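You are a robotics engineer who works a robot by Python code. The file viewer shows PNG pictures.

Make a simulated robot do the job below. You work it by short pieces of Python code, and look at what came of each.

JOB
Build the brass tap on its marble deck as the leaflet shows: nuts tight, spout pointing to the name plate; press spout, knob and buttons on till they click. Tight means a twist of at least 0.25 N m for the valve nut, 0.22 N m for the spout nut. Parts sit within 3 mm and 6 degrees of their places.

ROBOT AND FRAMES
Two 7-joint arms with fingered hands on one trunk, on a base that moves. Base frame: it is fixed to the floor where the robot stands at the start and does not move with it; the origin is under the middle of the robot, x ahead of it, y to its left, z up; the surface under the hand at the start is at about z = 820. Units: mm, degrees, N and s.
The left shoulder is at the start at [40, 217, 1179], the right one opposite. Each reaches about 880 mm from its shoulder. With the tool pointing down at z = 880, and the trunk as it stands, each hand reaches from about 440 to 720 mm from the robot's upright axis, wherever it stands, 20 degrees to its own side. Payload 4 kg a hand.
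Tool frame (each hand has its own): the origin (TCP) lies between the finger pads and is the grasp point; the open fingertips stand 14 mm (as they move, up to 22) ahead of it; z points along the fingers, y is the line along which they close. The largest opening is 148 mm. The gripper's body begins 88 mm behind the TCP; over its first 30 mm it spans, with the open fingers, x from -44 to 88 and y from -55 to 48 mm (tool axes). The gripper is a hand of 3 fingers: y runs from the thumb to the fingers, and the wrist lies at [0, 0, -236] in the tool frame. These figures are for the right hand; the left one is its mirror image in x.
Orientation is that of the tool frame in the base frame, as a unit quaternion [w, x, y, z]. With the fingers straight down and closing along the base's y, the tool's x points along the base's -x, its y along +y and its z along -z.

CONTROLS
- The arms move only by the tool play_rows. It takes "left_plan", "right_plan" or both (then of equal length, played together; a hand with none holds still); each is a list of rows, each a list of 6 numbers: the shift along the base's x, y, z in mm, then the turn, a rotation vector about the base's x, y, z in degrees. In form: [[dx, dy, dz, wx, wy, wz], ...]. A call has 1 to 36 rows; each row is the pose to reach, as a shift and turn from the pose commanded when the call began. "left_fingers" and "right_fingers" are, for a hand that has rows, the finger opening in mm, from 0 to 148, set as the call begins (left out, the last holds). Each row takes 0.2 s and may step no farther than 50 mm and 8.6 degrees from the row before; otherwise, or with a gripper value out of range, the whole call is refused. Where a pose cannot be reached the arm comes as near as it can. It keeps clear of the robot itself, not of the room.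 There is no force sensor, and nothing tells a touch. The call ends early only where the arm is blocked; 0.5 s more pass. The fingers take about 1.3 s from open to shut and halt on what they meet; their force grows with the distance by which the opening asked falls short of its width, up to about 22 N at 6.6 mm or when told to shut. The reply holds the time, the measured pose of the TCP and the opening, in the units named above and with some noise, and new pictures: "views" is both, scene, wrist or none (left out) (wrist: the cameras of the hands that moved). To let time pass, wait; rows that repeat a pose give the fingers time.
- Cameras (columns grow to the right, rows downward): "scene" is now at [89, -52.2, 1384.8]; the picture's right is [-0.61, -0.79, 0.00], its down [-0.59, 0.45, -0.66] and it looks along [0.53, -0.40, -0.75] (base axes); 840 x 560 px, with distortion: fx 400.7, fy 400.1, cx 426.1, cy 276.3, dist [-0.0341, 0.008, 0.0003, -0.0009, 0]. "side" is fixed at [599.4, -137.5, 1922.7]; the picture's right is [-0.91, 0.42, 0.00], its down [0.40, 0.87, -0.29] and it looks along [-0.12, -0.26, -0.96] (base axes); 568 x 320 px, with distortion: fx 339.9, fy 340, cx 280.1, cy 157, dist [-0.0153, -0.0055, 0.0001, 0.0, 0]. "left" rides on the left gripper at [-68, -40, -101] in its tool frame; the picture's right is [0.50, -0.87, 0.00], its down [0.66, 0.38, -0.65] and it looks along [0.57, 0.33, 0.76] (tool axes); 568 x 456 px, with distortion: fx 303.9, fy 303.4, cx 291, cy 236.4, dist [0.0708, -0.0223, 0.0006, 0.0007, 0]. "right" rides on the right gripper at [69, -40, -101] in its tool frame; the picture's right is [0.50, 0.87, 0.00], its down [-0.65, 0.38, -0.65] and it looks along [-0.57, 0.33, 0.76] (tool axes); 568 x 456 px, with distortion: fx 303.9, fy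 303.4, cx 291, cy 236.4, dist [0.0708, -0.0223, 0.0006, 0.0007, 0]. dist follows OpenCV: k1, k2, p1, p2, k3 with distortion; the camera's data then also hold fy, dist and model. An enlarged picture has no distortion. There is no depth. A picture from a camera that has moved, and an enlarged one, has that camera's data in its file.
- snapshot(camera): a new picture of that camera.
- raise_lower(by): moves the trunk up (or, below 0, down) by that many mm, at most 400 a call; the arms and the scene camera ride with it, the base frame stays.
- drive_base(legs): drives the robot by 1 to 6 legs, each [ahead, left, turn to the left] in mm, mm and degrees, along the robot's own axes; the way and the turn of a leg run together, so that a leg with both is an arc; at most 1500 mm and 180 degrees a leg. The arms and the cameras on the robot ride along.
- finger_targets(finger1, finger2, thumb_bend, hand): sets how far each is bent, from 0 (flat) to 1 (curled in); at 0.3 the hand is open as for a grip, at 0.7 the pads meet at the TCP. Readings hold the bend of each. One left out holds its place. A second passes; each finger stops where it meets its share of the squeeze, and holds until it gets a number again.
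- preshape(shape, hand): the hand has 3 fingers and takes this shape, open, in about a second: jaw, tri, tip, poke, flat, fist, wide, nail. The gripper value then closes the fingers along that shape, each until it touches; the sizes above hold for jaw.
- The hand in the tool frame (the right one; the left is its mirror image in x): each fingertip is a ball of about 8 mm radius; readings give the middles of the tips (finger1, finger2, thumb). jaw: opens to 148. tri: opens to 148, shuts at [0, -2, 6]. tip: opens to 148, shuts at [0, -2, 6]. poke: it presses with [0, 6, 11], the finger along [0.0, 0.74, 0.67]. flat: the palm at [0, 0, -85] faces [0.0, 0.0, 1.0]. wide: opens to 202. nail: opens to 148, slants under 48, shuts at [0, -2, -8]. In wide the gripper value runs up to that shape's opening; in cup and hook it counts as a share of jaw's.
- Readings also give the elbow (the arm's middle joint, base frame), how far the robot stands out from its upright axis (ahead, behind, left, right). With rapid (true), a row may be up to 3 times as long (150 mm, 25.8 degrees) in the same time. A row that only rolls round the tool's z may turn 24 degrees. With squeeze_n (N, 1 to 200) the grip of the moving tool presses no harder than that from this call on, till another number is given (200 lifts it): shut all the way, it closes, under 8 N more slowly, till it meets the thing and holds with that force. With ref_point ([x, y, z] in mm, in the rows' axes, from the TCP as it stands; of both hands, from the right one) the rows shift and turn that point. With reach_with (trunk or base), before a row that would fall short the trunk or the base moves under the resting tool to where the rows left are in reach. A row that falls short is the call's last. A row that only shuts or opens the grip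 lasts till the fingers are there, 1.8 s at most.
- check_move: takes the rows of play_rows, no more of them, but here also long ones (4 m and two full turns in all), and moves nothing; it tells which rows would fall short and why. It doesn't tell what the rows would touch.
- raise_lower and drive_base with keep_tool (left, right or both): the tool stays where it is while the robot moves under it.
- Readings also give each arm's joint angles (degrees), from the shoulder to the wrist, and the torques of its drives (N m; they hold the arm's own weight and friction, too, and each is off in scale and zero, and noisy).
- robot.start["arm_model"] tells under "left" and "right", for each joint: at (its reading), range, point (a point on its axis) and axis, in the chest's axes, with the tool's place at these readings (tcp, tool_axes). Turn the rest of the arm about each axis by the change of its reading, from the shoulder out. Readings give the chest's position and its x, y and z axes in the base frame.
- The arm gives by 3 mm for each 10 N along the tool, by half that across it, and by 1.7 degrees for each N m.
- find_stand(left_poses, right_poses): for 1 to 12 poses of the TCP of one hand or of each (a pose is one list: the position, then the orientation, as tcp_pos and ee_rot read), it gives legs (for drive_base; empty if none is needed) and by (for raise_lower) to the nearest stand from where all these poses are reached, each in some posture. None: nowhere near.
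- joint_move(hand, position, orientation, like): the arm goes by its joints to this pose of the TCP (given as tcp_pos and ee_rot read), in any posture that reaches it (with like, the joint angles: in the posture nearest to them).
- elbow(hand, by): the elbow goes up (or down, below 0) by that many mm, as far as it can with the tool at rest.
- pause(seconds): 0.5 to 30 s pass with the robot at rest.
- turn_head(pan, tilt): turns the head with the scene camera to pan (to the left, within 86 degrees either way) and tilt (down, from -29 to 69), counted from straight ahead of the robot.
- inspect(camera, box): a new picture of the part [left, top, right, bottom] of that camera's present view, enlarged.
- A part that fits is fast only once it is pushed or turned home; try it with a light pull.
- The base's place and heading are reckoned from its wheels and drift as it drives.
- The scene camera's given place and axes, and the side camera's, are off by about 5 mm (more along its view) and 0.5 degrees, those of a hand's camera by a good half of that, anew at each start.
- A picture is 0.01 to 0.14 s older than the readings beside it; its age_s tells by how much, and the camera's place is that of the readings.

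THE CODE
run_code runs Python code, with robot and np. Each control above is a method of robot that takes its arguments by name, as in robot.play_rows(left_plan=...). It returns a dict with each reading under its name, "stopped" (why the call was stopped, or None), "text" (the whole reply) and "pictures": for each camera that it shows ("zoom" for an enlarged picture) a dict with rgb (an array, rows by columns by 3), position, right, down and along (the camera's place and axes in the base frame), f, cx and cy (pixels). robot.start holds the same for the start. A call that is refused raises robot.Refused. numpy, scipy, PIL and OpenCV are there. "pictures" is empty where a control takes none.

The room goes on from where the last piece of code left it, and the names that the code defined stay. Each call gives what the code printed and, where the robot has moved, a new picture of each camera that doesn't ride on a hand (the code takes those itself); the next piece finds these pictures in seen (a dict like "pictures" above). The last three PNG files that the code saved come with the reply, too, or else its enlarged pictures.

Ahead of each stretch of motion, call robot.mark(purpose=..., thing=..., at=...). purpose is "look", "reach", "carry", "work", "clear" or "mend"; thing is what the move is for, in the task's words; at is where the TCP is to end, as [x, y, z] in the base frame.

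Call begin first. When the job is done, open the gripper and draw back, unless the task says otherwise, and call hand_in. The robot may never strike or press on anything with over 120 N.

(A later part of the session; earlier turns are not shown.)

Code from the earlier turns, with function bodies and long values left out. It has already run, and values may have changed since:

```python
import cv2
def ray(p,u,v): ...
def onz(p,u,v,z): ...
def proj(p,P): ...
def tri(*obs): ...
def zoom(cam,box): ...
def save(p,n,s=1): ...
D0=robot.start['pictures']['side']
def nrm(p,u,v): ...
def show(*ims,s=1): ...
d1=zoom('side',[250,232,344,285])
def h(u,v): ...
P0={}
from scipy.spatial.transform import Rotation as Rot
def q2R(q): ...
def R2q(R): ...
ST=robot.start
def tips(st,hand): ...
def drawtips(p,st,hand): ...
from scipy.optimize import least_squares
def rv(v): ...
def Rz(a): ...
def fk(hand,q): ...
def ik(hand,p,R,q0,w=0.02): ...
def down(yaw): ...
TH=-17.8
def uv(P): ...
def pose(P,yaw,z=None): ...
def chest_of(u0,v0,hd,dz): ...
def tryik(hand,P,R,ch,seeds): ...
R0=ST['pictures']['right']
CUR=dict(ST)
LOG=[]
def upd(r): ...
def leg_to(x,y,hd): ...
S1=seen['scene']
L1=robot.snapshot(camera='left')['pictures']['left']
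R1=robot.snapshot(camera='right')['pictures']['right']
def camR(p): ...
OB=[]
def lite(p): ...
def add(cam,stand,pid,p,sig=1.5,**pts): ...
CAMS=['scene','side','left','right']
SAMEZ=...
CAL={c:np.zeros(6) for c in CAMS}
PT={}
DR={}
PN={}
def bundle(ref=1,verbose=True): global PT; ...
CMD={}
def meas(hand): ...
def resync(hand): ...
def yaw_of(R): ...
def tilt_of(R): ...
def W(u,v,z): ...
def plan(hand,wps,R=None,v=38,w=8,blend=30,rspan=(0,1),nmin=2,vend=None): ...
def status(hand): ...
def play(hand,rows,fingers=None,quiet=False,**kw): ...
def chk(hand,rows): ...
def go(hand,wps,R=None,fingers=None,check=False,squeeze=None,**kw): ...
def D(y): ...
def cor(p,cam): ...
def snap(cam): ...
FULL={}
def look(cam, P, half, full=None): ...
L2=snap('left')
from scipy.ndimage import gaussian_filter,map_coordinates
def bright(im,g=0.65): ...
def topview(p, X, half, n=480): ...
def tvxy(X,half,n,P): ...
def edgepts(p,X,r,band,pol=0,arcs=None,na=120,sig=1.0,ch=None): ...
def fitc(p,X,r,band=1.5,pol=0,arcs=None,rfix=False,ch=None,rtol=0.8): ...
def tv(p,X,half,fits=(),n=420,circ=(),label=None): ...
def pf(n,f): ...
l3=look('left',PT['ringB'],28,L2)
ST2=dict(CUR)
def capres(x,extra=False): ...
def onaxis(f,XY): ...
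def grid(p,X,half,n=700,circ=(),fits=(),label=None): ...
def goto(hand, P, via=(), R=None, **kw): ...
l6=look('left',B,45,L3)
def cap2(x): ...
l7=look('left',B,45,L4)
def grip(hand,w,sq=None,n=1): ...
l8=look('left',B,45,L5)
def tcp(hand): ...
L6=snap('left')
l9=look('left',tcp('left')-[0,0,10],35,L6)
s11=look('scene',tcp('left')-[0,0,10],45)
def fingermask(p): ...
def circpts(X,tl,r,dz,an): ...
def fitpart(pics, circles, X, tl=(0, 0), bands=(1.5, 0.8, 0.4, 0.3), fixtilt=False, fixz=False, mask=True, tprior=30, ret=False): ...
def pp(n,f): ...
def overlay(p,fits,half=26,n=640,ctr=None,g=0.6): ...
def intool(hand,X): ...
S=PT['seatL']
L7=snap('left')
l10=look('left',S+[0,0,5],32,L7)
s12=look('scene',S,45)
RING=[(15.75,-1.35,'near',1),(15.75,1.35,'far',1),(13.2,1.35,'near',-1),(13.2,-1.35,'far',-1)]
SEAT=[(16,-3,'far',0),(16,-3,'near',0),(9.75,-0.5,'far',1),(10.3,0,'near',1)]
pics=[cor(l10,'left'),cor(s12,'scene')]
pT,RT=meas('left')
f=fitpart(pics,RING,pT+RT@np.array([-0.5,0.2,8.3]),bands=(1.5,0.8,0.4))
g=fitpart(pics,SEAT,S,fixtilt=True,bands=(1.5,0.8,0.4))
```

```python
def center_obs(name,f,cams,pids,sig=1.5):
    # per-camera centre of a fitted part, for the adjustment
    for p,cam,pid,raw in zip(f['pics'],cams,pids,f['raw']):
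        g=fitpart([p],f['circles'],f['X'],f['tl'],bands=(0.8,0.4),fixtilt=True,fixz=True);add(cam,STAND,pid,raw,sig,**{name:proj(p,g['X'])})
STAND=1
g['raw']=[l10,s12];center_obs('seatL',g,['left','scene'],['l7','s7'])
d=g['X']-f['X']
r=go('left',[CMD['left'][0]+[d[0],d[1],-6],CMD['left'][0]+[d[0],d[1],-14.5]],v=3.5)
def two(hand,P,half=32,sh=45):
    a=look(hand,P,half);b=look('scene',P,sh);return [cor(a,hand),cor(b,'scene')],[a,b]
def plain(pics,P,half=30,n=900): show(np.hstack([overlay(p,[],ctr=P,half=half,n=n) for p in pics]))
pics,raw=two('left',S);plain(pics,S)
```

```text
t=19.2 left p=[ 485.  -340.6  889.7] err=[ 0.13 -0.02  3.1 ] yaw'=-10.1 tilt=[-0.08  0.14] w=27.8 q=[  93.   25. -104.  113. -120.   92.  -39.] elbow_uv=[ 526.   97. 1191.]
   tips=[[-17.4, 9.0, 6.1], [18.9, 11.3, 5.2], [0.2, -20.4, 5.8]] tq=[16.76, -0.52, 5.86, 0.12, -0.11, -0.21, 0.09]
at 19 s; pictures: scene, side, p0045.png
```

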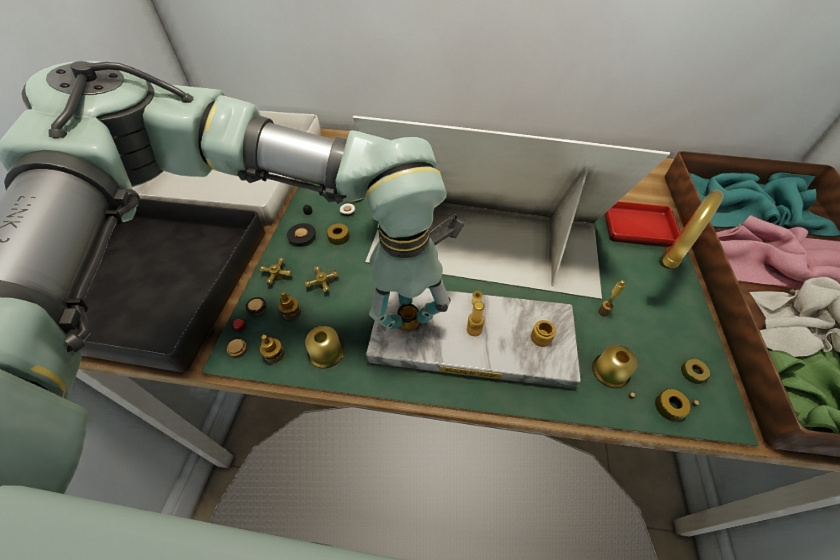

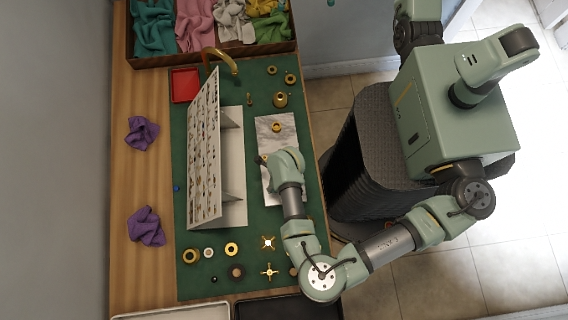

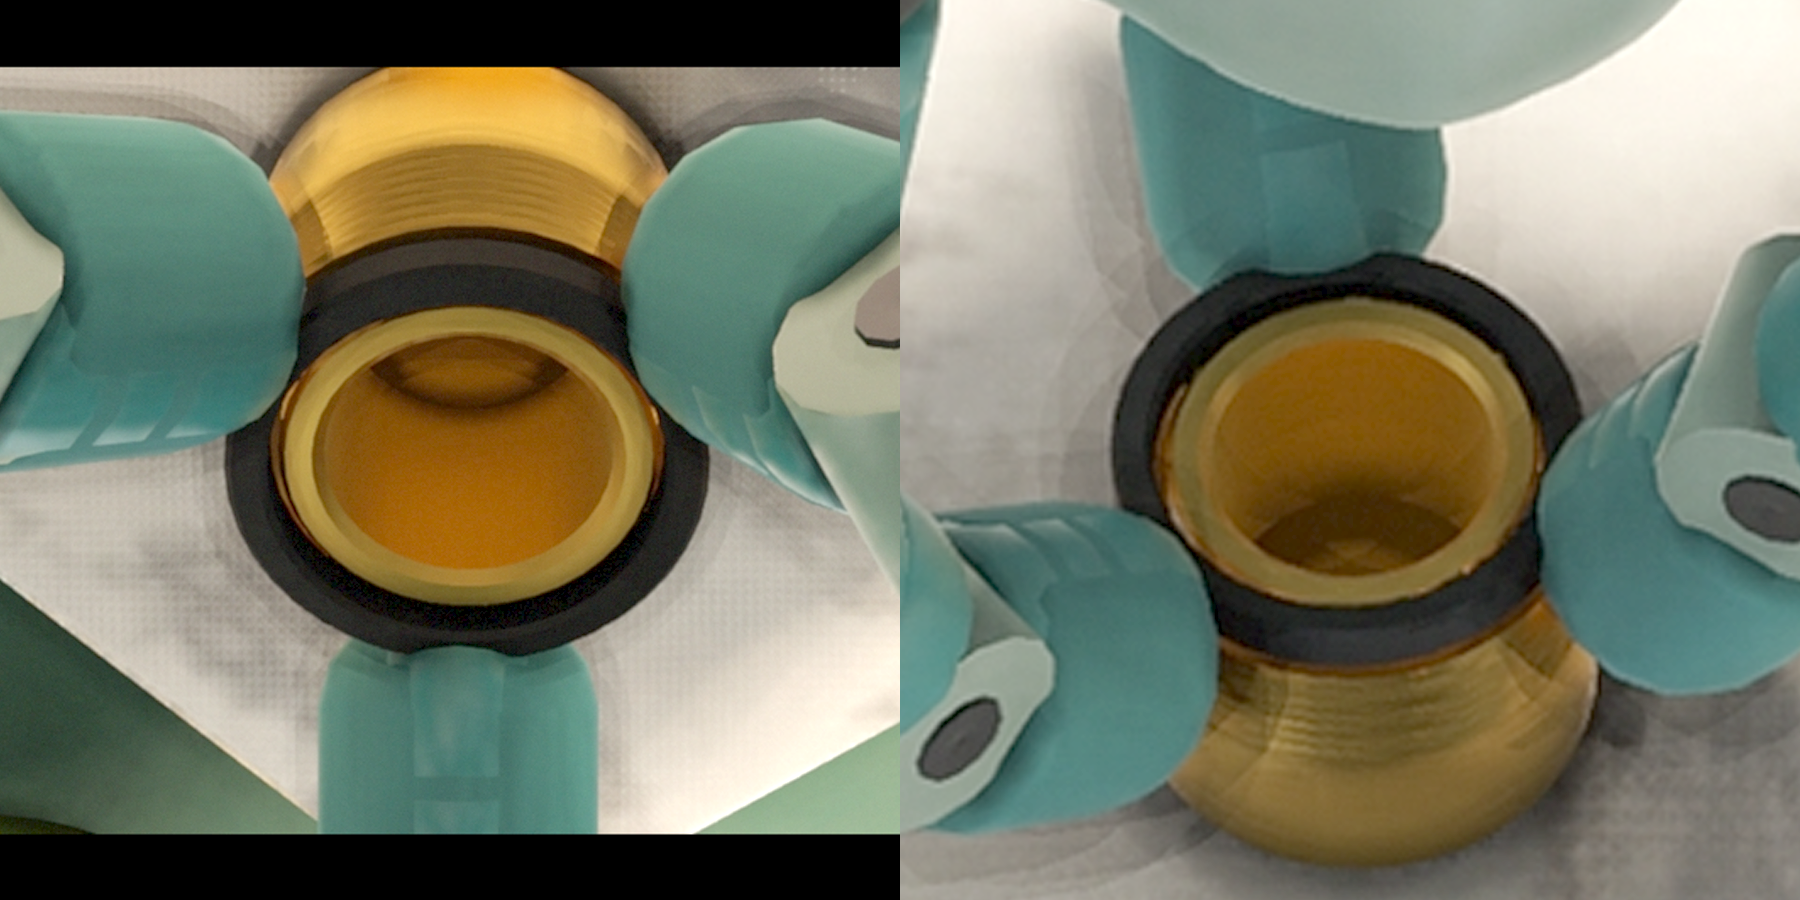

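```python
_cor=cor
def cor(p,cam,stand=None):
    q=_cor(p,cam)
    if cam=='side': stand=0
    if stand is not None and stand!=STAND:
        d=DR[stand];R=Rz(-d[2]);q['position']=R@(q['position']-[d[0],d[1],0])
        for k in('right','down','along'): q[k]=R@q[k]
    return q
bundle(verbose=False);print(CAL);print({k:PT[k] for k in('seatL','ringA','ringB','red')})
# finger joints: the discs lie 11 mm beside the finger's plane
pT,RT=np.array(ST2['left_tcp_pos']),q2R(ST2['left_ee_rot']);c=cor(L2,'left')
for nm,(u,v) in dict(dist=(343,320),mid=(160,408)).items():
    o,d=ray(c,*h(u,v));o=RT.T@(o-pT);d=RT.T@d;e=np.array([np.cos(np.radians(150)),np.sin(np.radians(150)),0]);n=np.array([e[1],-e[0],0]);n*=np.sign(n@o)
    for w in (10,12):
        t=(w-o@n)/(d@n);P=o+t*d;print(nm,w,P@e,P[2])
cS=cor(S1,'scene');cD=cor(D0,'side');c2=cor(L2,'left')
for z in (860,865,870,875):
    print(z,[uv(onz(cS,u,v,z))[:2].round(1) for u,v in[(255,216),(178,353)]],[uv(onz(c2,*h(u,v),z))[:2].round(1) for u,v in[(394,0),(316,283)]])
print([uv(onz(cor(d1,'side'),*h(u,v),846))[:2].round(1) for u,v in[(336,479),(231,384),(244,588),(141,492)]])
show(bright(topview(cS,W(570,90,867),120,800)),bright(topview(cD,W(570,90,867),120,800)))
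```

```text
rms 0.5943156005973983 {0: array([0.52, 2.91, 0.15])} [('seatR', 'r0', array([-1.5,  2.6])), ('guide', 'r0', array([ 0.4, -3. ])), ('bellL', 'r0', array([2.9, 3.1]))]
{'scene': array([ 7.03, -1.18, -6.96,  0.86,  0.02, -0.68]), 'side': array([ 4.37,  0.92, -0.78,  0.05, -0.  , -0.21]), 'left': array([-1.21,  0.17,  5.97,  0.04, -0.07, -0.  ]), 'right': array([-2.21,  2.04, -0.12, -0.06, -0.08, -0.2 ])}
{'seatL': array([ 485.76, -337.59,  880.84]), 'ringA': array([570.6 , -92.9 , 837.82]), 'ringB': array([496.29, -69.58, 837.81]), 'red': array([539.97, -67.38, 833.91])}
dist 10 50.46871312598034 -9.399287224387749
dist 12 50.11437541171022 -12.470839844096545
mid 10 60.65491466268281 -40.27157832073748
mid 12 59.936719940251244 -42.24035485331189
860 [array([756.9, 158. ]), array([461.2, 152.1])] [array([537.1, 145.7]), array([483.1, 145.2])]
865 [array([752. , 154.2]), array([459.1, 148.3])] [array([538. , 144.9]), array([486.1, 144.3])]
870 [array([747.1, 150.4]), array([457. , 144.5])] [array([538.8, 144. ]), array([489.1, 143.5])]
875 [array([742.1, 146.6]), array([454.9, 140.8])] [array([539.7, 143.1]), array([492.1, 142.6])]
[array([619.1,  80. ]), array([642.6,  54.2]), array([644.9, 102.6]), array([667.9,  77. ])]
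at 19 s; pictures: p0046.png, p0047.png
```

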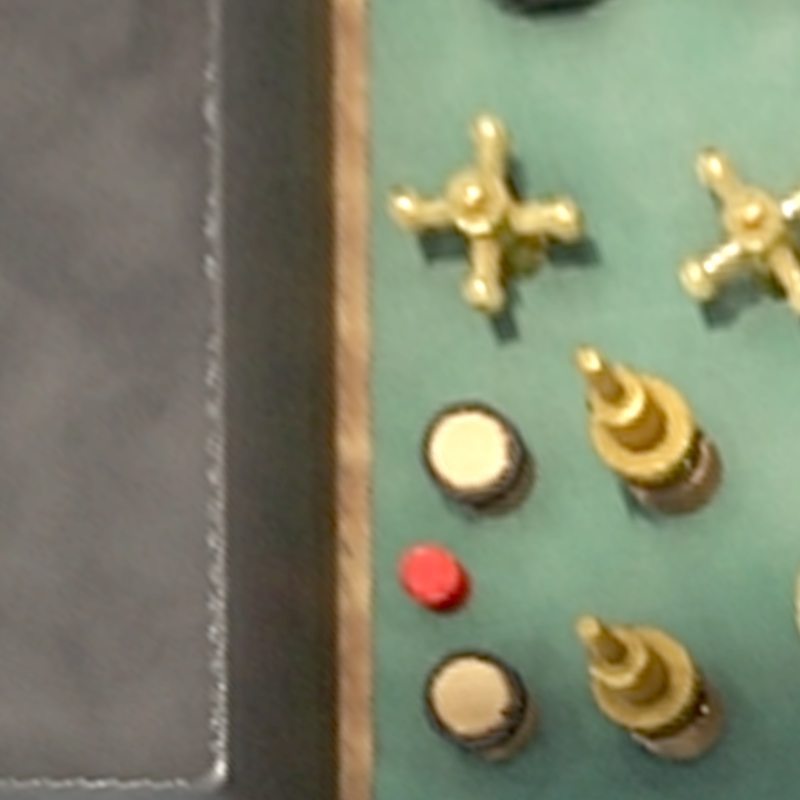

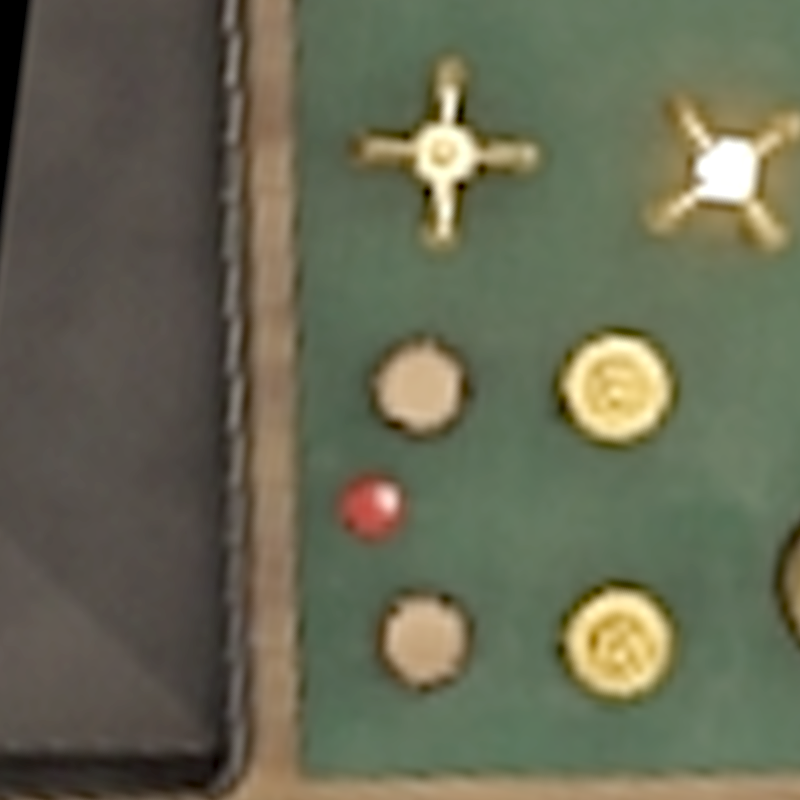

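```python
cS2=cor(seen['scene'],'scene');cD2=cor(seen['side'],'side')
a=np.hstack([bright(topview(c,W(600,130,867),200,600)) for c in (cS,cor(L2,'left'),cS2)])
b=np.hstack([bright(topview(c,W(600,130,867),200,600)) for c in (cD,cor(L6,'left'),cD2)])
show(np.vstack([a,b]))
```

```text
at 19 s; pictures: p0048.png
```

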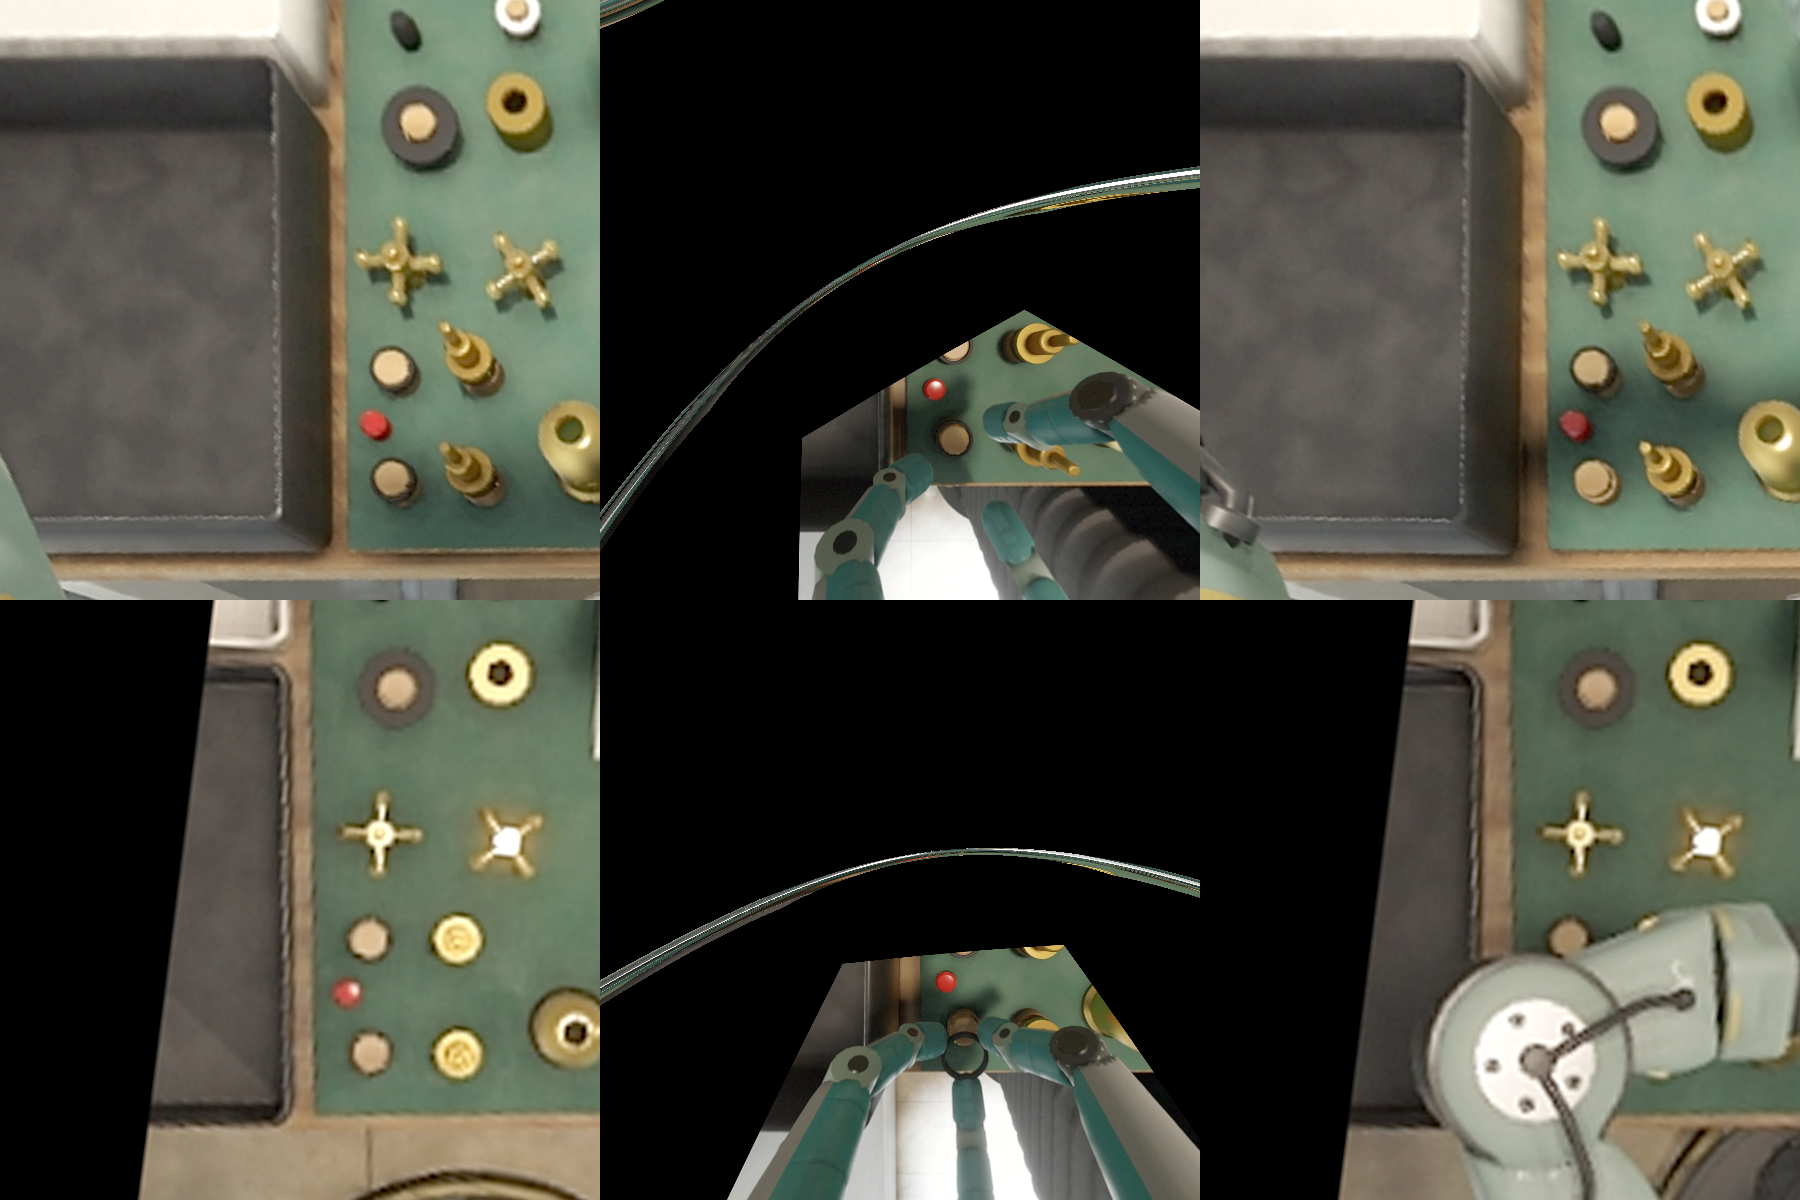

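```python
r=play('left',[[0,0,-0.6,0,0,0],[0,0,-1.2,0,0,0]])
A=PT['ringA']
robot.mark(purpose='clear',thing='first O-ring',at=[486,-338,925])
grip('left',41)
robot.mark(purpose='reach',thing='second O-ring',at=[float(A[0]),float(A[1]),846])
r=goto('left',[A[0],A[1],872],via=[tcp('left')+[0,0,36],[A[0],A[1],925]],R=D(37),blend=25,rspan=(0.1,0.8))
b=look('scene',S,45);cb=cor(b,'scene')
f=fitpart([cb],RING,S+[0,0,-1.5],fixz=True,fixtilt=True);pp('ring on seat',f)
pics,raw=two('left',A,40)
fa=fitc(pics[0],A,12,2,ch=[-1,-1,0],rtol=0.3);pf('A',fa)
show(np.hstack([overlay(cb,[],ctr=S,n=600),overlay(pics[0],[],ctr=A,half=40,n=600),overlay(pics[1],[],ctr=A,half=60,n=600)]))
```

```text
t=20.0 left p=[ 484.3 -340.6  888.1] err=[-0.57 -0.02  2.7 ] yaw'=-10.0 tilt=[-0.08  0.14] w=28.8 q=[  93.   25. -104.  113. -120.   92.  -39.] elbow_uv=[ 525.   95. 1187.]
   tips=[[-17.4, 9.2, 4.6], [18.9, 11.3, 5.2], [-0.7, -20.6, 5.4]] tq=[16.78, -0.04, 5.35, 0.12, 0.03, 0.06, 0.08]
t=21.1 left p=[ 484.5 -340.2  885.7] err=[-0.37  0.38  0.3 ] yaw'=-10.0 tilt=[-0.06  0.25] w=41.7 q=[  93.   25. -104.  113. -120.   92.  -39.] elbow_uv=[ 525.   95. 1187.]
   tips=[[-23.9, 14.0, 5.5], [24.6, 14.2, 5.4], [0.2, -27.5, 5.7]] tq=[18.01, -0.68, 6.51, 0.53, -0.04, -0.28, 0.07]
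t=24.6 left p=[571.3 -93.8 872.9] err=[ 0.34 -0.53  1.2 ] yaw'=37.1 tilt=[-0.04  0.23] w=42.3 q=[  92.   62. -106.  114. -122.   92.  -28.] elbow_uv=[ 380.  282. 1177.]
   tips=[[-23.9, 14.0, 5.5], [24.6, 14.2, 5.4], [0.2, -27.5, 5.7]] tq=[13.25, -1.11, 6.89, 0.63, -0.14, -0.27, 0.16]
ring on seat X [ 486.47 -337.43  878.47] uv [ 566.34 -172.57] tilt [0. 0.] mad 0.101 [(0, 0, 40, 0.15), (0, 1, 43, 0.03), (0, 2, 8, -0.09), (0, 3, 25, -0.02)]
A X [569.6  -93.37 837.82] uv [570.88  85.22] r 12.15 n 112 mad 0.036
at 25 s; pictures: scene, side, p0049.png
```

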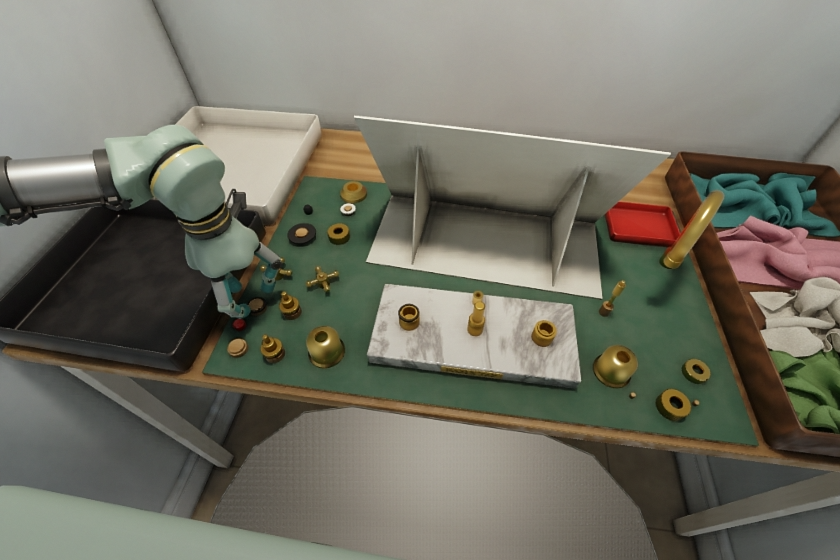

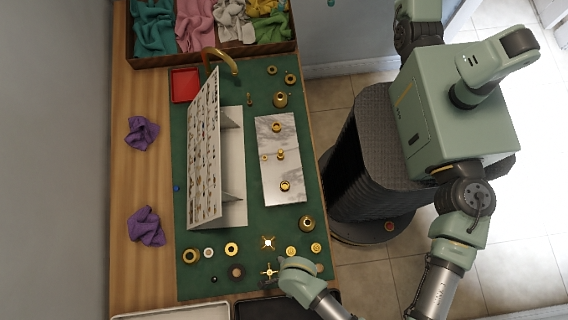

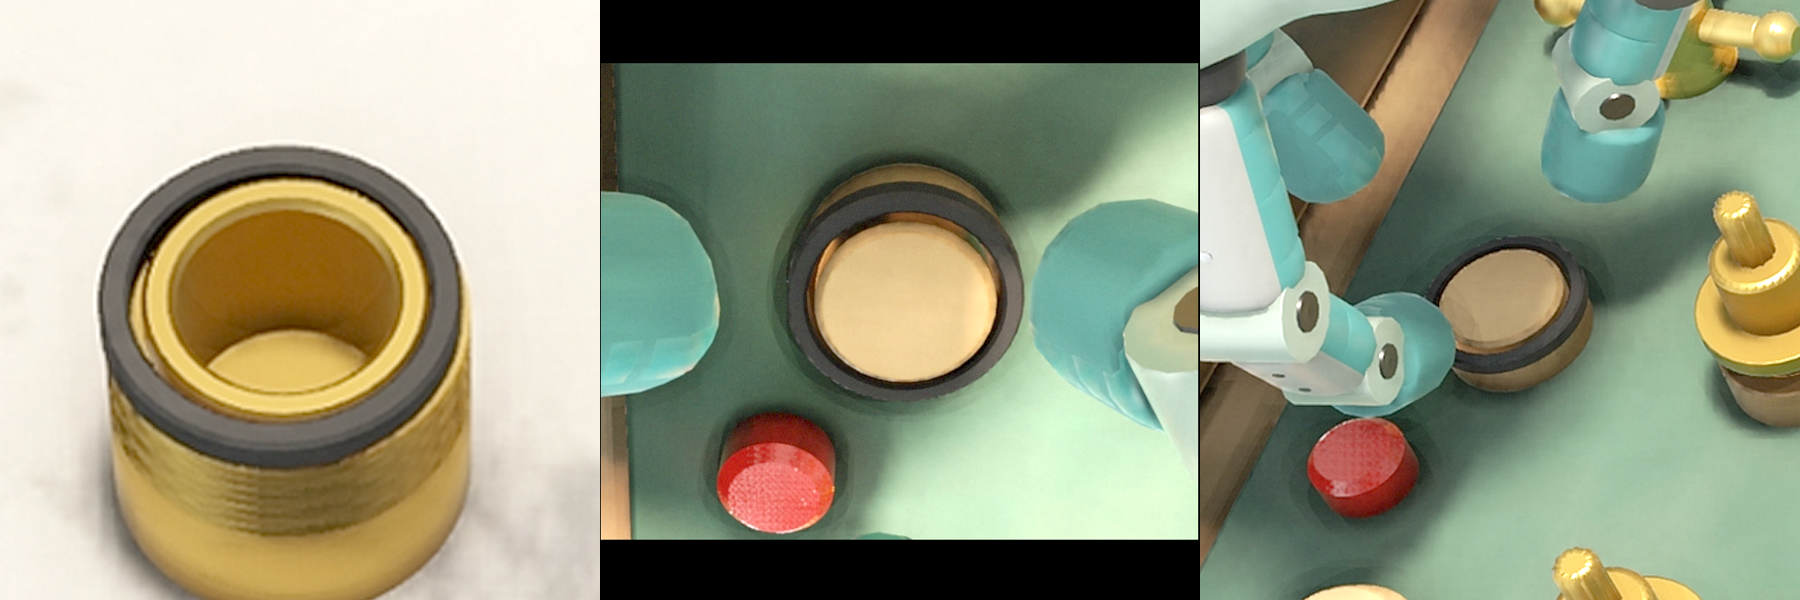

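```python
add('left',1,'l8',raw[0],1.5,ringA=fa['px'])
r=goto('left',[570.1,-93.1,844.6],via=[[570.1,-93.1,858]],fingers=37.8,v=8)
pics,raw=two('left',A,40);plain(pics,A,half=40)
```

```text
t=26.1 left p=[569.3 -91.9 845.2] err=[-0.46  0.67  1.8 ] yaw'=37.1 tilt=[0.07 0.25] w=36.8 q=[  88.   62. -106.  113. -124.   88.  -26.] elbow_uv=[ 382.  279. 1162.]
   tips=[[-23.4, 14.6, 6.0], [23.0, 14.6, 5.5], [-0.2, -27.2, 6.1]] tq=[13.0, -0.25, 6.23, 0.72, -0.14, -0.29, 0.12]
at 26 s; pictures: scene, side, p0050.png
```

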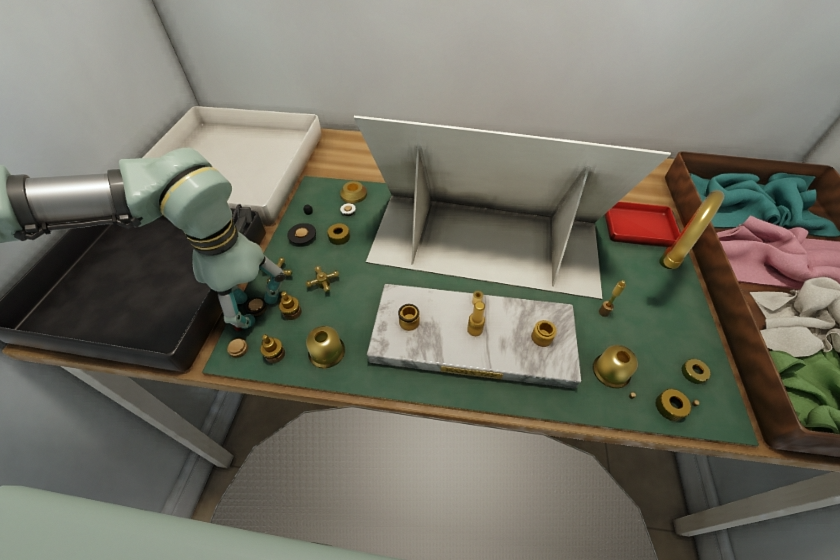

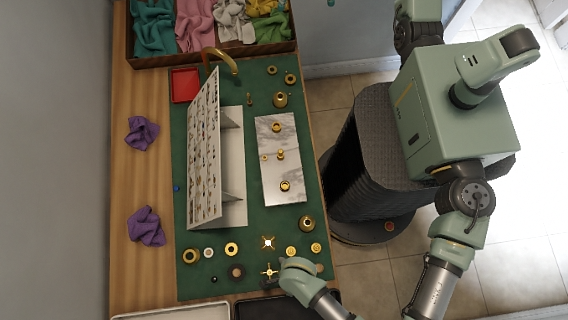

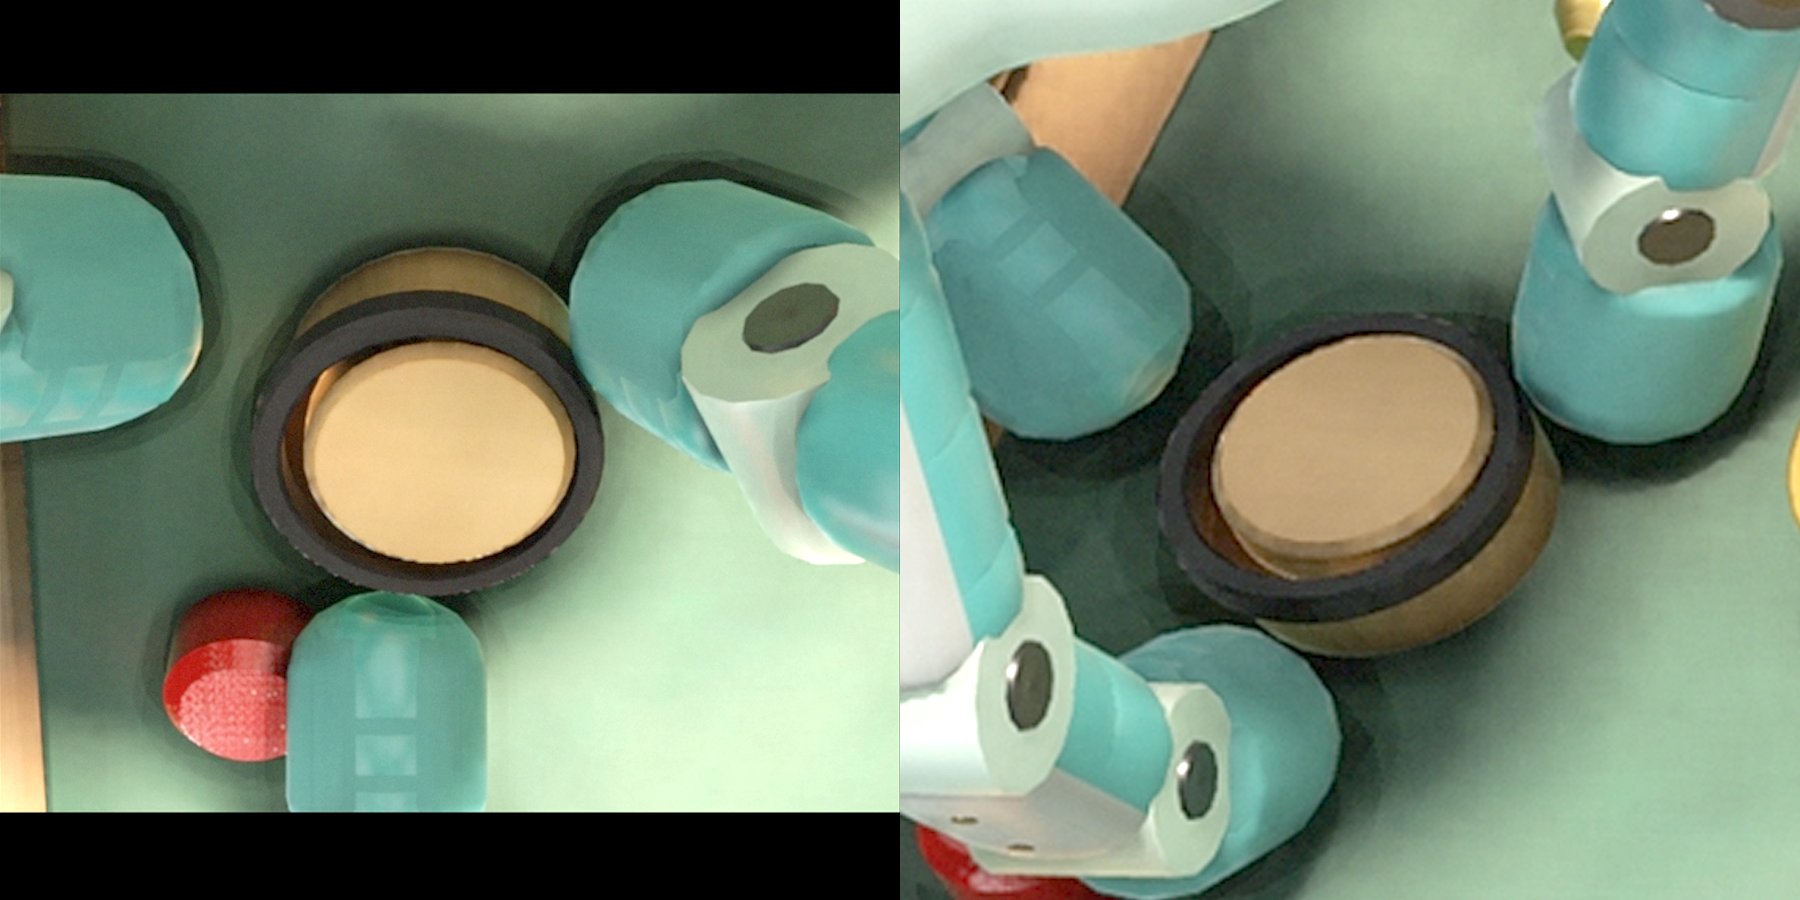

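```python
st=[l for l in LOG if abs(l['time']-14.4)<0.06][0]
p9,R9=np.array(st['left_tcp_pos']),q2R(st['left_ee_rot'])
c=cor(l9,'left');f=fitpart([c],RING,[497.8,-70,866],tl=(-2,0),bands=(2,1,0.5,0.4));pp('held',f);G=R9.T@(f['X']-p9);print(G)
st=[l for l in LOG if abs(l['time']-17.7)<0.06][0];p10,R10=np.array(st['left_tcp_pos']),q2R(st['left_ee_rot'])
c=cor(l10,'left');f2=fitpart([c],RING,[485.4,-338.5,895],tl=(1,-1),bands=(2,1,0.5,0.4));pp('held',f2);G2=R10.T@(f2['X']-p10);print(G2)
Rc=R9.T@camR(l9);Gm=(G+G2)/2
CAL['left']=CAL['left']+np.r_[Rc.T@np.array([-Gm[0],-Gm[1],0]),0,0,0];print(CAL['left'])
HOLD=[(12.0,-0.9,'all',-1)]
c=cor(raw[0],'left');fa=fitc(c,A,12,3.5,ch=[-1,-1,0],rtol=0.3);pf('A',fa);print(intool('left',fa['X']))
for nm,pic in(('l7',l7),('l8',l8)):
    ff=fitc(cor(pic,'left'),PT['ringB'],12,3.5,ch=[-1,-1,0],rtol=0.3);pf(nm,ff)
```

```text
held X [497.48 -68.88 865.36] uv [494.72  86.49] tilt [-1.03 -0.43] mad 0.056 [(0, 0, 22, 0.35), (0, 1, 24, 0.25), (0, 2, 38, -0.03), (0, 3, 41, -0.03)]
[-0.55  1.44  8.73]
held X [ 486.15 -336.18  894.3 ] uv [ 565.65 -171.47] tilt [0.44 0.13] mad 0.055 [(0, 0, 16, 0.32), (0, 1, 40, 0.23), (0, 2, 43, -0.03), (0, 3, 43, -0.03)]
[1.49 3.62 9.21]
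[ 0.74 -1.1   4.88  0.04 -0.07 -0.  ]
A X [571.08 -93.95 837.82] uv [572.46  85.12] r 12.09 n 113 mad 0.038
[-0.98 -2.55  7.37]
l7 X [497.13 -72.7  837.81] uv [495.56  82.75] r 12.16 n 112 mad 0.043
l8 X [497.21 -72.75 837.81] uv [495.65  82.73] r 12.10 n 101 mad 0.053
at 26 s; pictures: none, as the robot has not moved
```

```python
def st_at(t): return [l for l in LOG if abs(l['time']-t)<0.06][-1]
for nm,pic,t in(('L1',L1,4.1),('L2',L2,8.3),('l3',l3,8.3),('l6',l6,9.9),('l7',l7,11.7),('l8',l8,13.0),('L6',L6,14.4),('l9',l9,14.4),('L7',L7,17.7),('l10',l10,17.7),('now',raw[0],26.1)):
    st=st_at(t);p_,R_=np.array(st['left_tcp_pos']),q2R(st['left_ee_rot'])
    print(nm,R_.T@(pic['position']-p_),R_.T@pic['along']*100,R_.T@pic['right']*100,pic['f'],pic['cx'],pic['cy'],pic['age_s'],st['left_ee_rot'])
def rawcam(p,X): return camR(p).T@(X-p['position'])
c=cor(l9,'left');f=fitpart([c],RING,[497.8,-70,866],tl=(-2,0),bands=(2,1,0.5,0.4));print(rawcam(l9,f['X']))
c=cor(l10,'left');f2=fitpart([c],RING,[485.4,-338.5,895],tl=(1,-1),bands=(2,1,0.5,0.4));print(rawcam(l10,f2['X']))
show(np.hstack([bright(L6['rgb']),bright(L7['rgb']),bright(((L6['rgb'].astype(int)+L7['rgb'])//2).astype(np.uint8))]))
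```

```text
L1 [ -68.9   -38.48 -101.62] [56.67 32.76 75.6 ] [ 50.01 -86.59   0.04] 303.9 291.0 236.4 0.053 [-0.001, 0.159, 0.987, 0.001]
L2 [-71.   -39.95 -99.79] [56.66 32.74 75.62] [ 49.91 -86.65   0.12] 303.9 291.0 236.4 0.026 [0.001, -0.36, 0.933, -0.002]
l3 [-71.   -39.95 -99.79] [56.66 32.74 75.62] [ 49.91 -86.65   0.12] 1653.7 267.9 596.6 0.026 [0.001, -0.36, 0.933, -0.002]
l6 [ -69.38  -39.91 -101.11] [56.58 32.85 75.62] [ 50.15 -86.51   0.05] 834.1 288.1 317.0 0.05 [0.002, -0.36, 0.933, 0.001]
l7 [ -70.18  -40.71 -100.43] [56.73 32.76 75.56] [ 50.04 -86.57  -0.04] 813.9 286.7 291.0 0.025 [-0.001, -0.149, 0.989, -0.002]
l8 [ -70.32  -40.71 -100.39] [56.79 32.68 75.54] [ 50.08 -86.55  -0.21] 813.9 288.1 291.0 0.031 [-0.001, -0.15, 0.989, -0.001]
L6 [ -70.5   -40.14 -100.89] [56.76 32.6  75.6 ] [ 50.  -86.6  -0.2] 303.9 291.0 236.4 0.038 [-0.001, -0.15, 0.989, -0.001]
l9 [ -70.5   -40.14 -100.89] [56.76 32.6  75.6 ] [ 50.  -86.6  -0.2] 1062.0 280.6 314.6 0.038 [-0.001, -0.15, 0.989, -0.001]
L7 [ -67.65  -38.02 -100.32] [56.43 32.91 75.71] [ 50.18 -86.5    0.21] 303.9 291.0 236.4 0.053 [-0.001, 0.24, 0.971, 0.001]
l10 [ -67.65  -38.02 -100.32] [56.43 32.91 75.71] [ 50.18 -86.5    0.21] 1192.6 276.2 384.0 0.053 [-0.001, 0.24, 0.971, 0.001]
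now [ -70.07  -37.17 -100.65] [56.74 32.68 75.59] [ 49.89 -86.67   0.03] 898.2 249.4 309.4 0.043 [0.001, -0.168, 0.986, 0.002]
[  0.7  -11.5  135.04]
[  0.86 -11.73 134.57]
at 26 s; pictures: p0051.png
```

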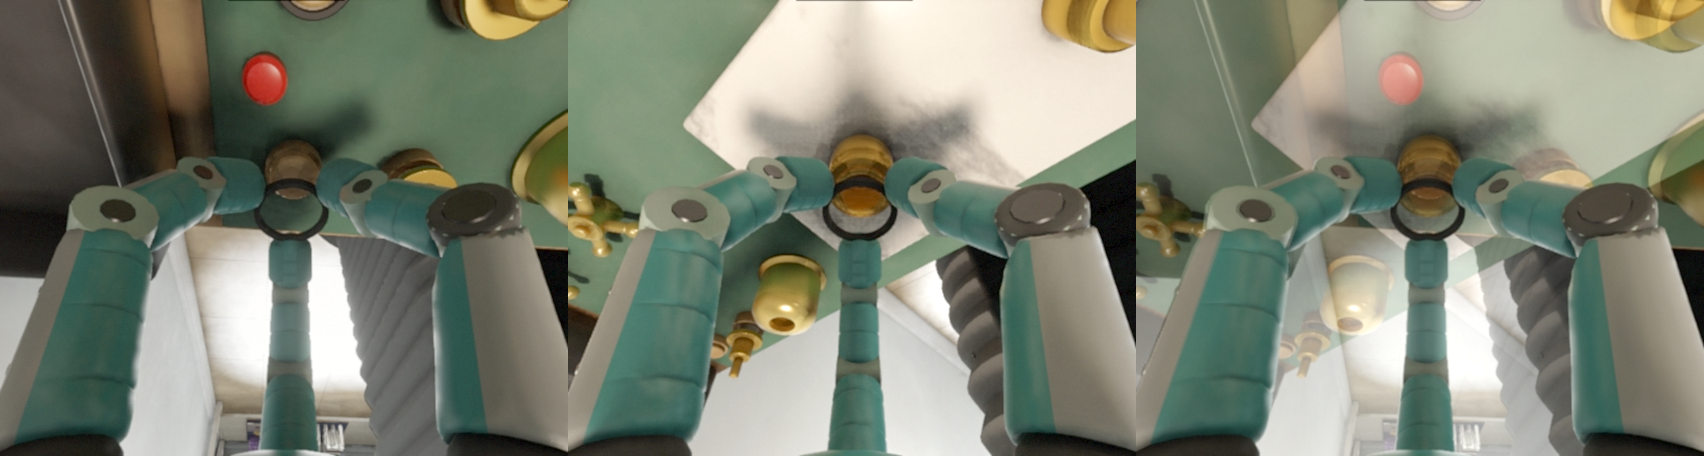

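```python
import inspect as _i
SRC_NOISE=np.array([.15,.15,.15,.03,.03,.03])
def bundle(ref=None,verbose=False):
    ref=STAND if ref is None else ref
    names=sorted({o[0] for o in OB});pids=sorted({o[3] for o in OB});stands=sorted({o[2] for o in OB}-{ref})
    ni={n:i for i,n in enumerate(names)};pi={n:i for i,n in enumerate(pids)};si={n:i for i,n in enumerate(stands)}
    n1=24;n2=n1+3*len(names);n3=n2+6*len(pids)
    x0=np.r_[np.concatenate([CAL[c] for c in CAMS]),np.concatenate([PT.get(n,P0.get(n)) for n in names]),np.concatenate([PN.get(p,np.zeros(6)) for p in pids]),np.concatenate([DR.get(s,np.zeros(3)) for s in stands])]
    Rr=np.array([camR(o[4]) for o in OB]);Pr=np.array([o[4]['position'] for o in OB],float)
    xy=[]
    for o in OB:
        d=ray(o[4],o[5],o[6])[1];M=np.array([o[4]['right'],o[4]['down'],o[4]['along']]).T;d=np.linalg.solve(M,d);xy.append(d[:2]/d[2])
    xy=np.array(xy);wt=np.array([o[4]['f']/o[7] for o in OB])
    ci=np.array([CAMS.index(o[1]) for o in OB]);ii=np.array([ni[o[0]] for o in OB]);pp=np.array([pi[o[3]] for o in OB]);ss=np.array([si.get(o[2],len(stands)) for o in OB])
    sc=np.array([[5,5,8,.5,.5,.5],[5,5,8,.5,.5,.5],[2.5,2.5,4,.3,.3,.3],[2.5,2.5,4,.3,.3,.3]])
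    def f(x):
        C=x[:n1].reshape(4,6);X=x[n1:n2].reshape(-1,3);N=x[n2:n3].reshape(-1,6);D=np.r_[x[n3:].reshape(-1,3),np.zeros((1,3))]
        E=C[ci]+N[pp]
        Rt=Rr@Rot.from_rotvec(np.radians(E[:,3:])).as_matrix();Pt=Pr+np.einsum('nij,nj->ni',Rr,E[:,:3])
        Dz=Rot.from_rotvec(np.radians(D[ss][:,2:3])*np.array([0,0,1.])).as_matrix()
        Xs=np.einsum('nij,nj->ni',Dz,X[ii]);Xs[:,:2]+=D[ss][:,:2]
        q=np.einsum('nji,nj->ni',Rt,Xs-Pt)
        res=((q[:,:2]/q[:,2:]-xy)*wt[:,None]).ravel()
        sz=[(X[ni[a],2]-X[ni[b],2])/0.15 for a,b in SAMEZ if a in ni and b in ni]
        return np.r_[res,(C/sc).ravel(),(N/SRC_NOISE).ravel(),(D[:-1]/np.array([6,6,.7])).ravel(),sz]
    s=least_squares(f,x0,loss='soft_l1',f_scale=2,x_scale='jac');x=s.x
    sd=np.sqrt(np.diag(np.linalg.pinv(s.jac.T@s.jac)))
    for i,c in enumerate(CAMS):
        CAL[c]=x[6*i:6*i+6];print(c,CAL[c],sd[6*i:6*i+6])
    for n in names: PT[n]=x[n1+3*ni[n]:n1+3*ni[n]+3]
    for p in pids: PN[p]=x[n2+6*pi[p]:n2+6*pi[p]+6]
    for t in stands: DR[t]=x[n3+3*si[t]:n3+3*si[t]+3]
    res=s.fun[:2*len(OB)].reshape(-1,2)
    print('rms',np.sqrt((res**2).mean()),DR,[(o[0],o[3],r.round(1)) for o,r in zip(OB,res) if np.abs(r).max()>2.5],'max pose shift',max(np.abs(v[:3]).max() for v in PN.values()))
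    if verbose:
        for n in names: print(n,PT[n],uv(PT[n])[:2])
add('left',1,'l9',raw[0],1.5,ringA=fa['px'])
bundle(verbose=True)
def mkR(al,ri):
    al=np.array(al)/np.linalg.norm(al);ri=np.array(ri)-al*(al@ri);ri/=np.linalg.norm(ri);return np.array([ri,np.cross(al,ri),al]).T
RM={'left':mkR([56.67,32.74,75.61],[50.02,-86.58,0.02])}
R_=q2R(ST['right_ee_rot']);print(R_.T@camR(R0), q2R(st_at(4.1)['right_ee_rot']).T@camR(R1))
RM['right']=mkR([-56.67,32.74,75.61],[50.02,86.58,0.0])
GC={}
Gs=[]
for pic,X0 in((l9,[497.8,-70,866]),(l10,[485.4,-338.5,895])):
    c=cor(pic,'left');f=fitpart([c],RING,X0,bands=(3,2,1,0.5,0.4));Gs.append(camR(c).T@(f['X']-c['position']))
GC['left']=np.mean(Gs,0)-9*RM['left'][2];print(Gs,'camera in tool',-RM['left']@GC['left'])
GC['right']=-RM['right'].T@np.array([69,-40,-101.])-CAL['right'][:3]
HP={}
def hp(hand):
    key=(hand,len(LOG))
    if key not in HP:
        p=snap(hand);FULL[hand]=p;c=cor(p,hand);HP[key]=(c['position']+camR(c)@GC[hand],camR(p)@RM[hand].T,p)
    return HP[key][:2]
def tcp(hand): return hp(hand)[0]
def intool(hand,X):
    p,R=hp(hand);return R.T@(np.array(X)-p)
def goto(hand,P,via=(),R=None,**kw):
    off=CMD[hand][0]-tcp(hand)
    return go(hand,[np.array(x)+off for x in via]+[np.array(P)+off],R,**kw)
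print(tcp('left'),meas('left')[0],PT['ringA'])
for nm,pic in(('l7',l7),('l8',l8),('l9',l9),('l10',l10)):
    c=cor(pic,'left');print(nm,c['position']+camR(c)@GC['left'])
```

```text
scene [ 6.82 -1.28 -6.66  0.87 -0.1  -0.93] [1.14 1.78 2.03 0.1  0.12 0.11]
side [ 6.04  3.83 -0.94  0.1  -0.12 -0.55] [3.75 2.65 2.78 0.13 0.2  0.14]
left [-1.9   0.97  6.55  0.15 -0.05 -0.24] [0.88 1.73 1.99 0.13 0.1  0.14]
right [-1.79  3.2   0.35 -0.09 -0.01 -0.49] [1.7  1.97 2.12 0.18 0.17 0.15]
rms 0.7163381285417277 {0: array([0.52, 2.79, 0.26])} [('seatR', 'r0', array([-1.6,  3.6])), ('seatL', 'r0', array([0.2, 2.5])), ('bellL', 'r0', array([2.5, 3.6])), ('ringB', 'l4', array([-3.1,  0.2])), ('ringA', 'l8', array([-2.8, -0.2]))] max pose shift 0.21363705866293378
bellL [ 469.79 -204.7   872.23] [509.87 -51.28]
bellR [ 367.42 -628.04  872.26] [ 541.82 -485.66]
cartA [ 552.34 -149.05  880.38] [571.46  26.93]
cartB [ 477.61 -126.34  880.44] [493.37  25.71]
deckBL [ 567.78 -306.24  852.71] [ 634.21 -118.02]
deckBR [ 477.04 -601.86  852.72] [ 638.19 -427.22]
deckFL [ 439.65 -267.12  852.73] [ 500.26 -119.93]
deckFR [ 348.77 -562.22  852.73] [ 503.94 -428.69]
flange [ 838.02 -265.42  846.66] [879.04   3.46]
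gasket [ 727.67 -161.68  839.02] [742.26  68.51]
guide [ 505.77 -448.83  874.23] [ 618.77 -272.74]
handA [ 636.26 -120.7   852.5 ] [642.7   79.57]
handB [ 604.95 -201.28  852.5 ] [637.52  -6.71]
knob [ 796.6  -172.02  841.8 ] [811.05  79.73]
nutL [ 714.91 -231.47  843.72] [751.44  -1.85]
nutR [ 300.05 -687.8   843.72] [ 495.94 -563.15]
peg1 [ 324.81 -639.24  832.6 ] [ 504.68 -509.35]
peg2 [ 298.23 -725.43  832.58] [ 505.71 -599.54]
post [ 455.48 -433.28  919.71] [ 566.12 -273.3 ]
red [539.15 -66.27 833.86] [533.6  101.72]
ringA [569.42 -91.7  838.03] [570.2   86.76]
ringB [495.58 -68.67 837.95] [492.85  86.12]
rod [ 469.05 -662.56  911.06] [ 649.14 -487.45]
seatL [ 486.05 -336.41  880.95] [ 565.62 -171.72]
seatR [ 425.88 -530.62  880.96] [ 567.7  -375.03]
snut [ 342.8  -752.61  838.44] [ 556.46 -611.79]
standL [ 641.85 -277.67  829.26] [696.01 -68.17]
standR [ 495.26 -671.15  829.25] [ 676.72 -487.62]
white [ 783.37 -251.91  838.6 ] [822.88  -0.38]
[[ 0.5  -0.65 -0.57]
 [ 0.86  0.38  0.33]
 [-0.   -0.66  0.76]] [[ 0.5  -0.66 -0.57]
 [ 0.87  0.38  0.33]
 [ 0.   -0.65  0.76]]
[array([  0.13, -10.29, 130.08]), array([  0.28, -10.52, 129.65])] camera in tool [-66.88 -38.41 -96.  ]
[567.53 -86.9  845.38] [569.3 -91.9 845.2] [569.42 -91.7  838.03]
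l7 [495.85 -68.69 845.57]
l8 [495.84 -68.78 845.54]
l9 [497.11 -68.16 874.47]
l10 [ 486.22 -334.95  903.18]
at 26 s; pictures: none, as the robot has not moved
```

```python
def status(hand):
    p,R=hp(hand);T=np.array(CUR[hand+'_fingertips'])
    print(f"t={CUR['time']} {hand} p={p} lag={meas(hand)[0]-CMD[hand][0]} yaw'={yaw_of(R)-TH:.1f} tilt={tilt_of(R)} w={CUR[hand+'_width']} q={np.round(CUR[hand+'_joint angles'])} elbow_uv={uv(CUR[hand+'_elbow']).round()}\n   tips={T.tolist()} tq={CUR[hand+'_joint torques']}")
A=PT['ringA']
r=goto('left',[A[0],A[1],845.4],v=4)
r=grip('left',0,6)
pics,raw=two('left',A,40);plain(pics,A,half=35,n=700)
```

```text
t=27.0 left p=[569.63 -94.15 846.52] lag=[0.35 0.77 2.28] yaw'=37.2 tilt=[-0.07  0.14] w=36.8 q=[  88.   61. -106.  112. -124.   88.  -26.] elbow_uv=[ 389.  276. 1164.]
   tips=[[-23.4, 14.6, 6.0], [23.0, 14.6, 5.5], [-0.2, -27.2, 6.1]] tq=[13.26, -0.33, 6.49, 1.09, -0.14, -0.35, 0.11]
t=28.0 left p=[569.36 -94.32 846.  ] lag=[0.05 0.57 1.78] yaw'=37.1 tilt=[-0.06  0.12] w=26.4 q=[  88.   61. -106.  112. -124.   88.  -26.] elbow_uv=[ 387.  275. 1164.]
   tips=[[-19.2, 11.3, 6.4], [19.5, 10.3, 5.3], [0.1, -20.4, 7.0]] tq=[13.39, 0.15, 6.43, 0.91, -0.09, -0.32, 0.04]
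at 28 s; pictures: scene, side, p0052.png
```

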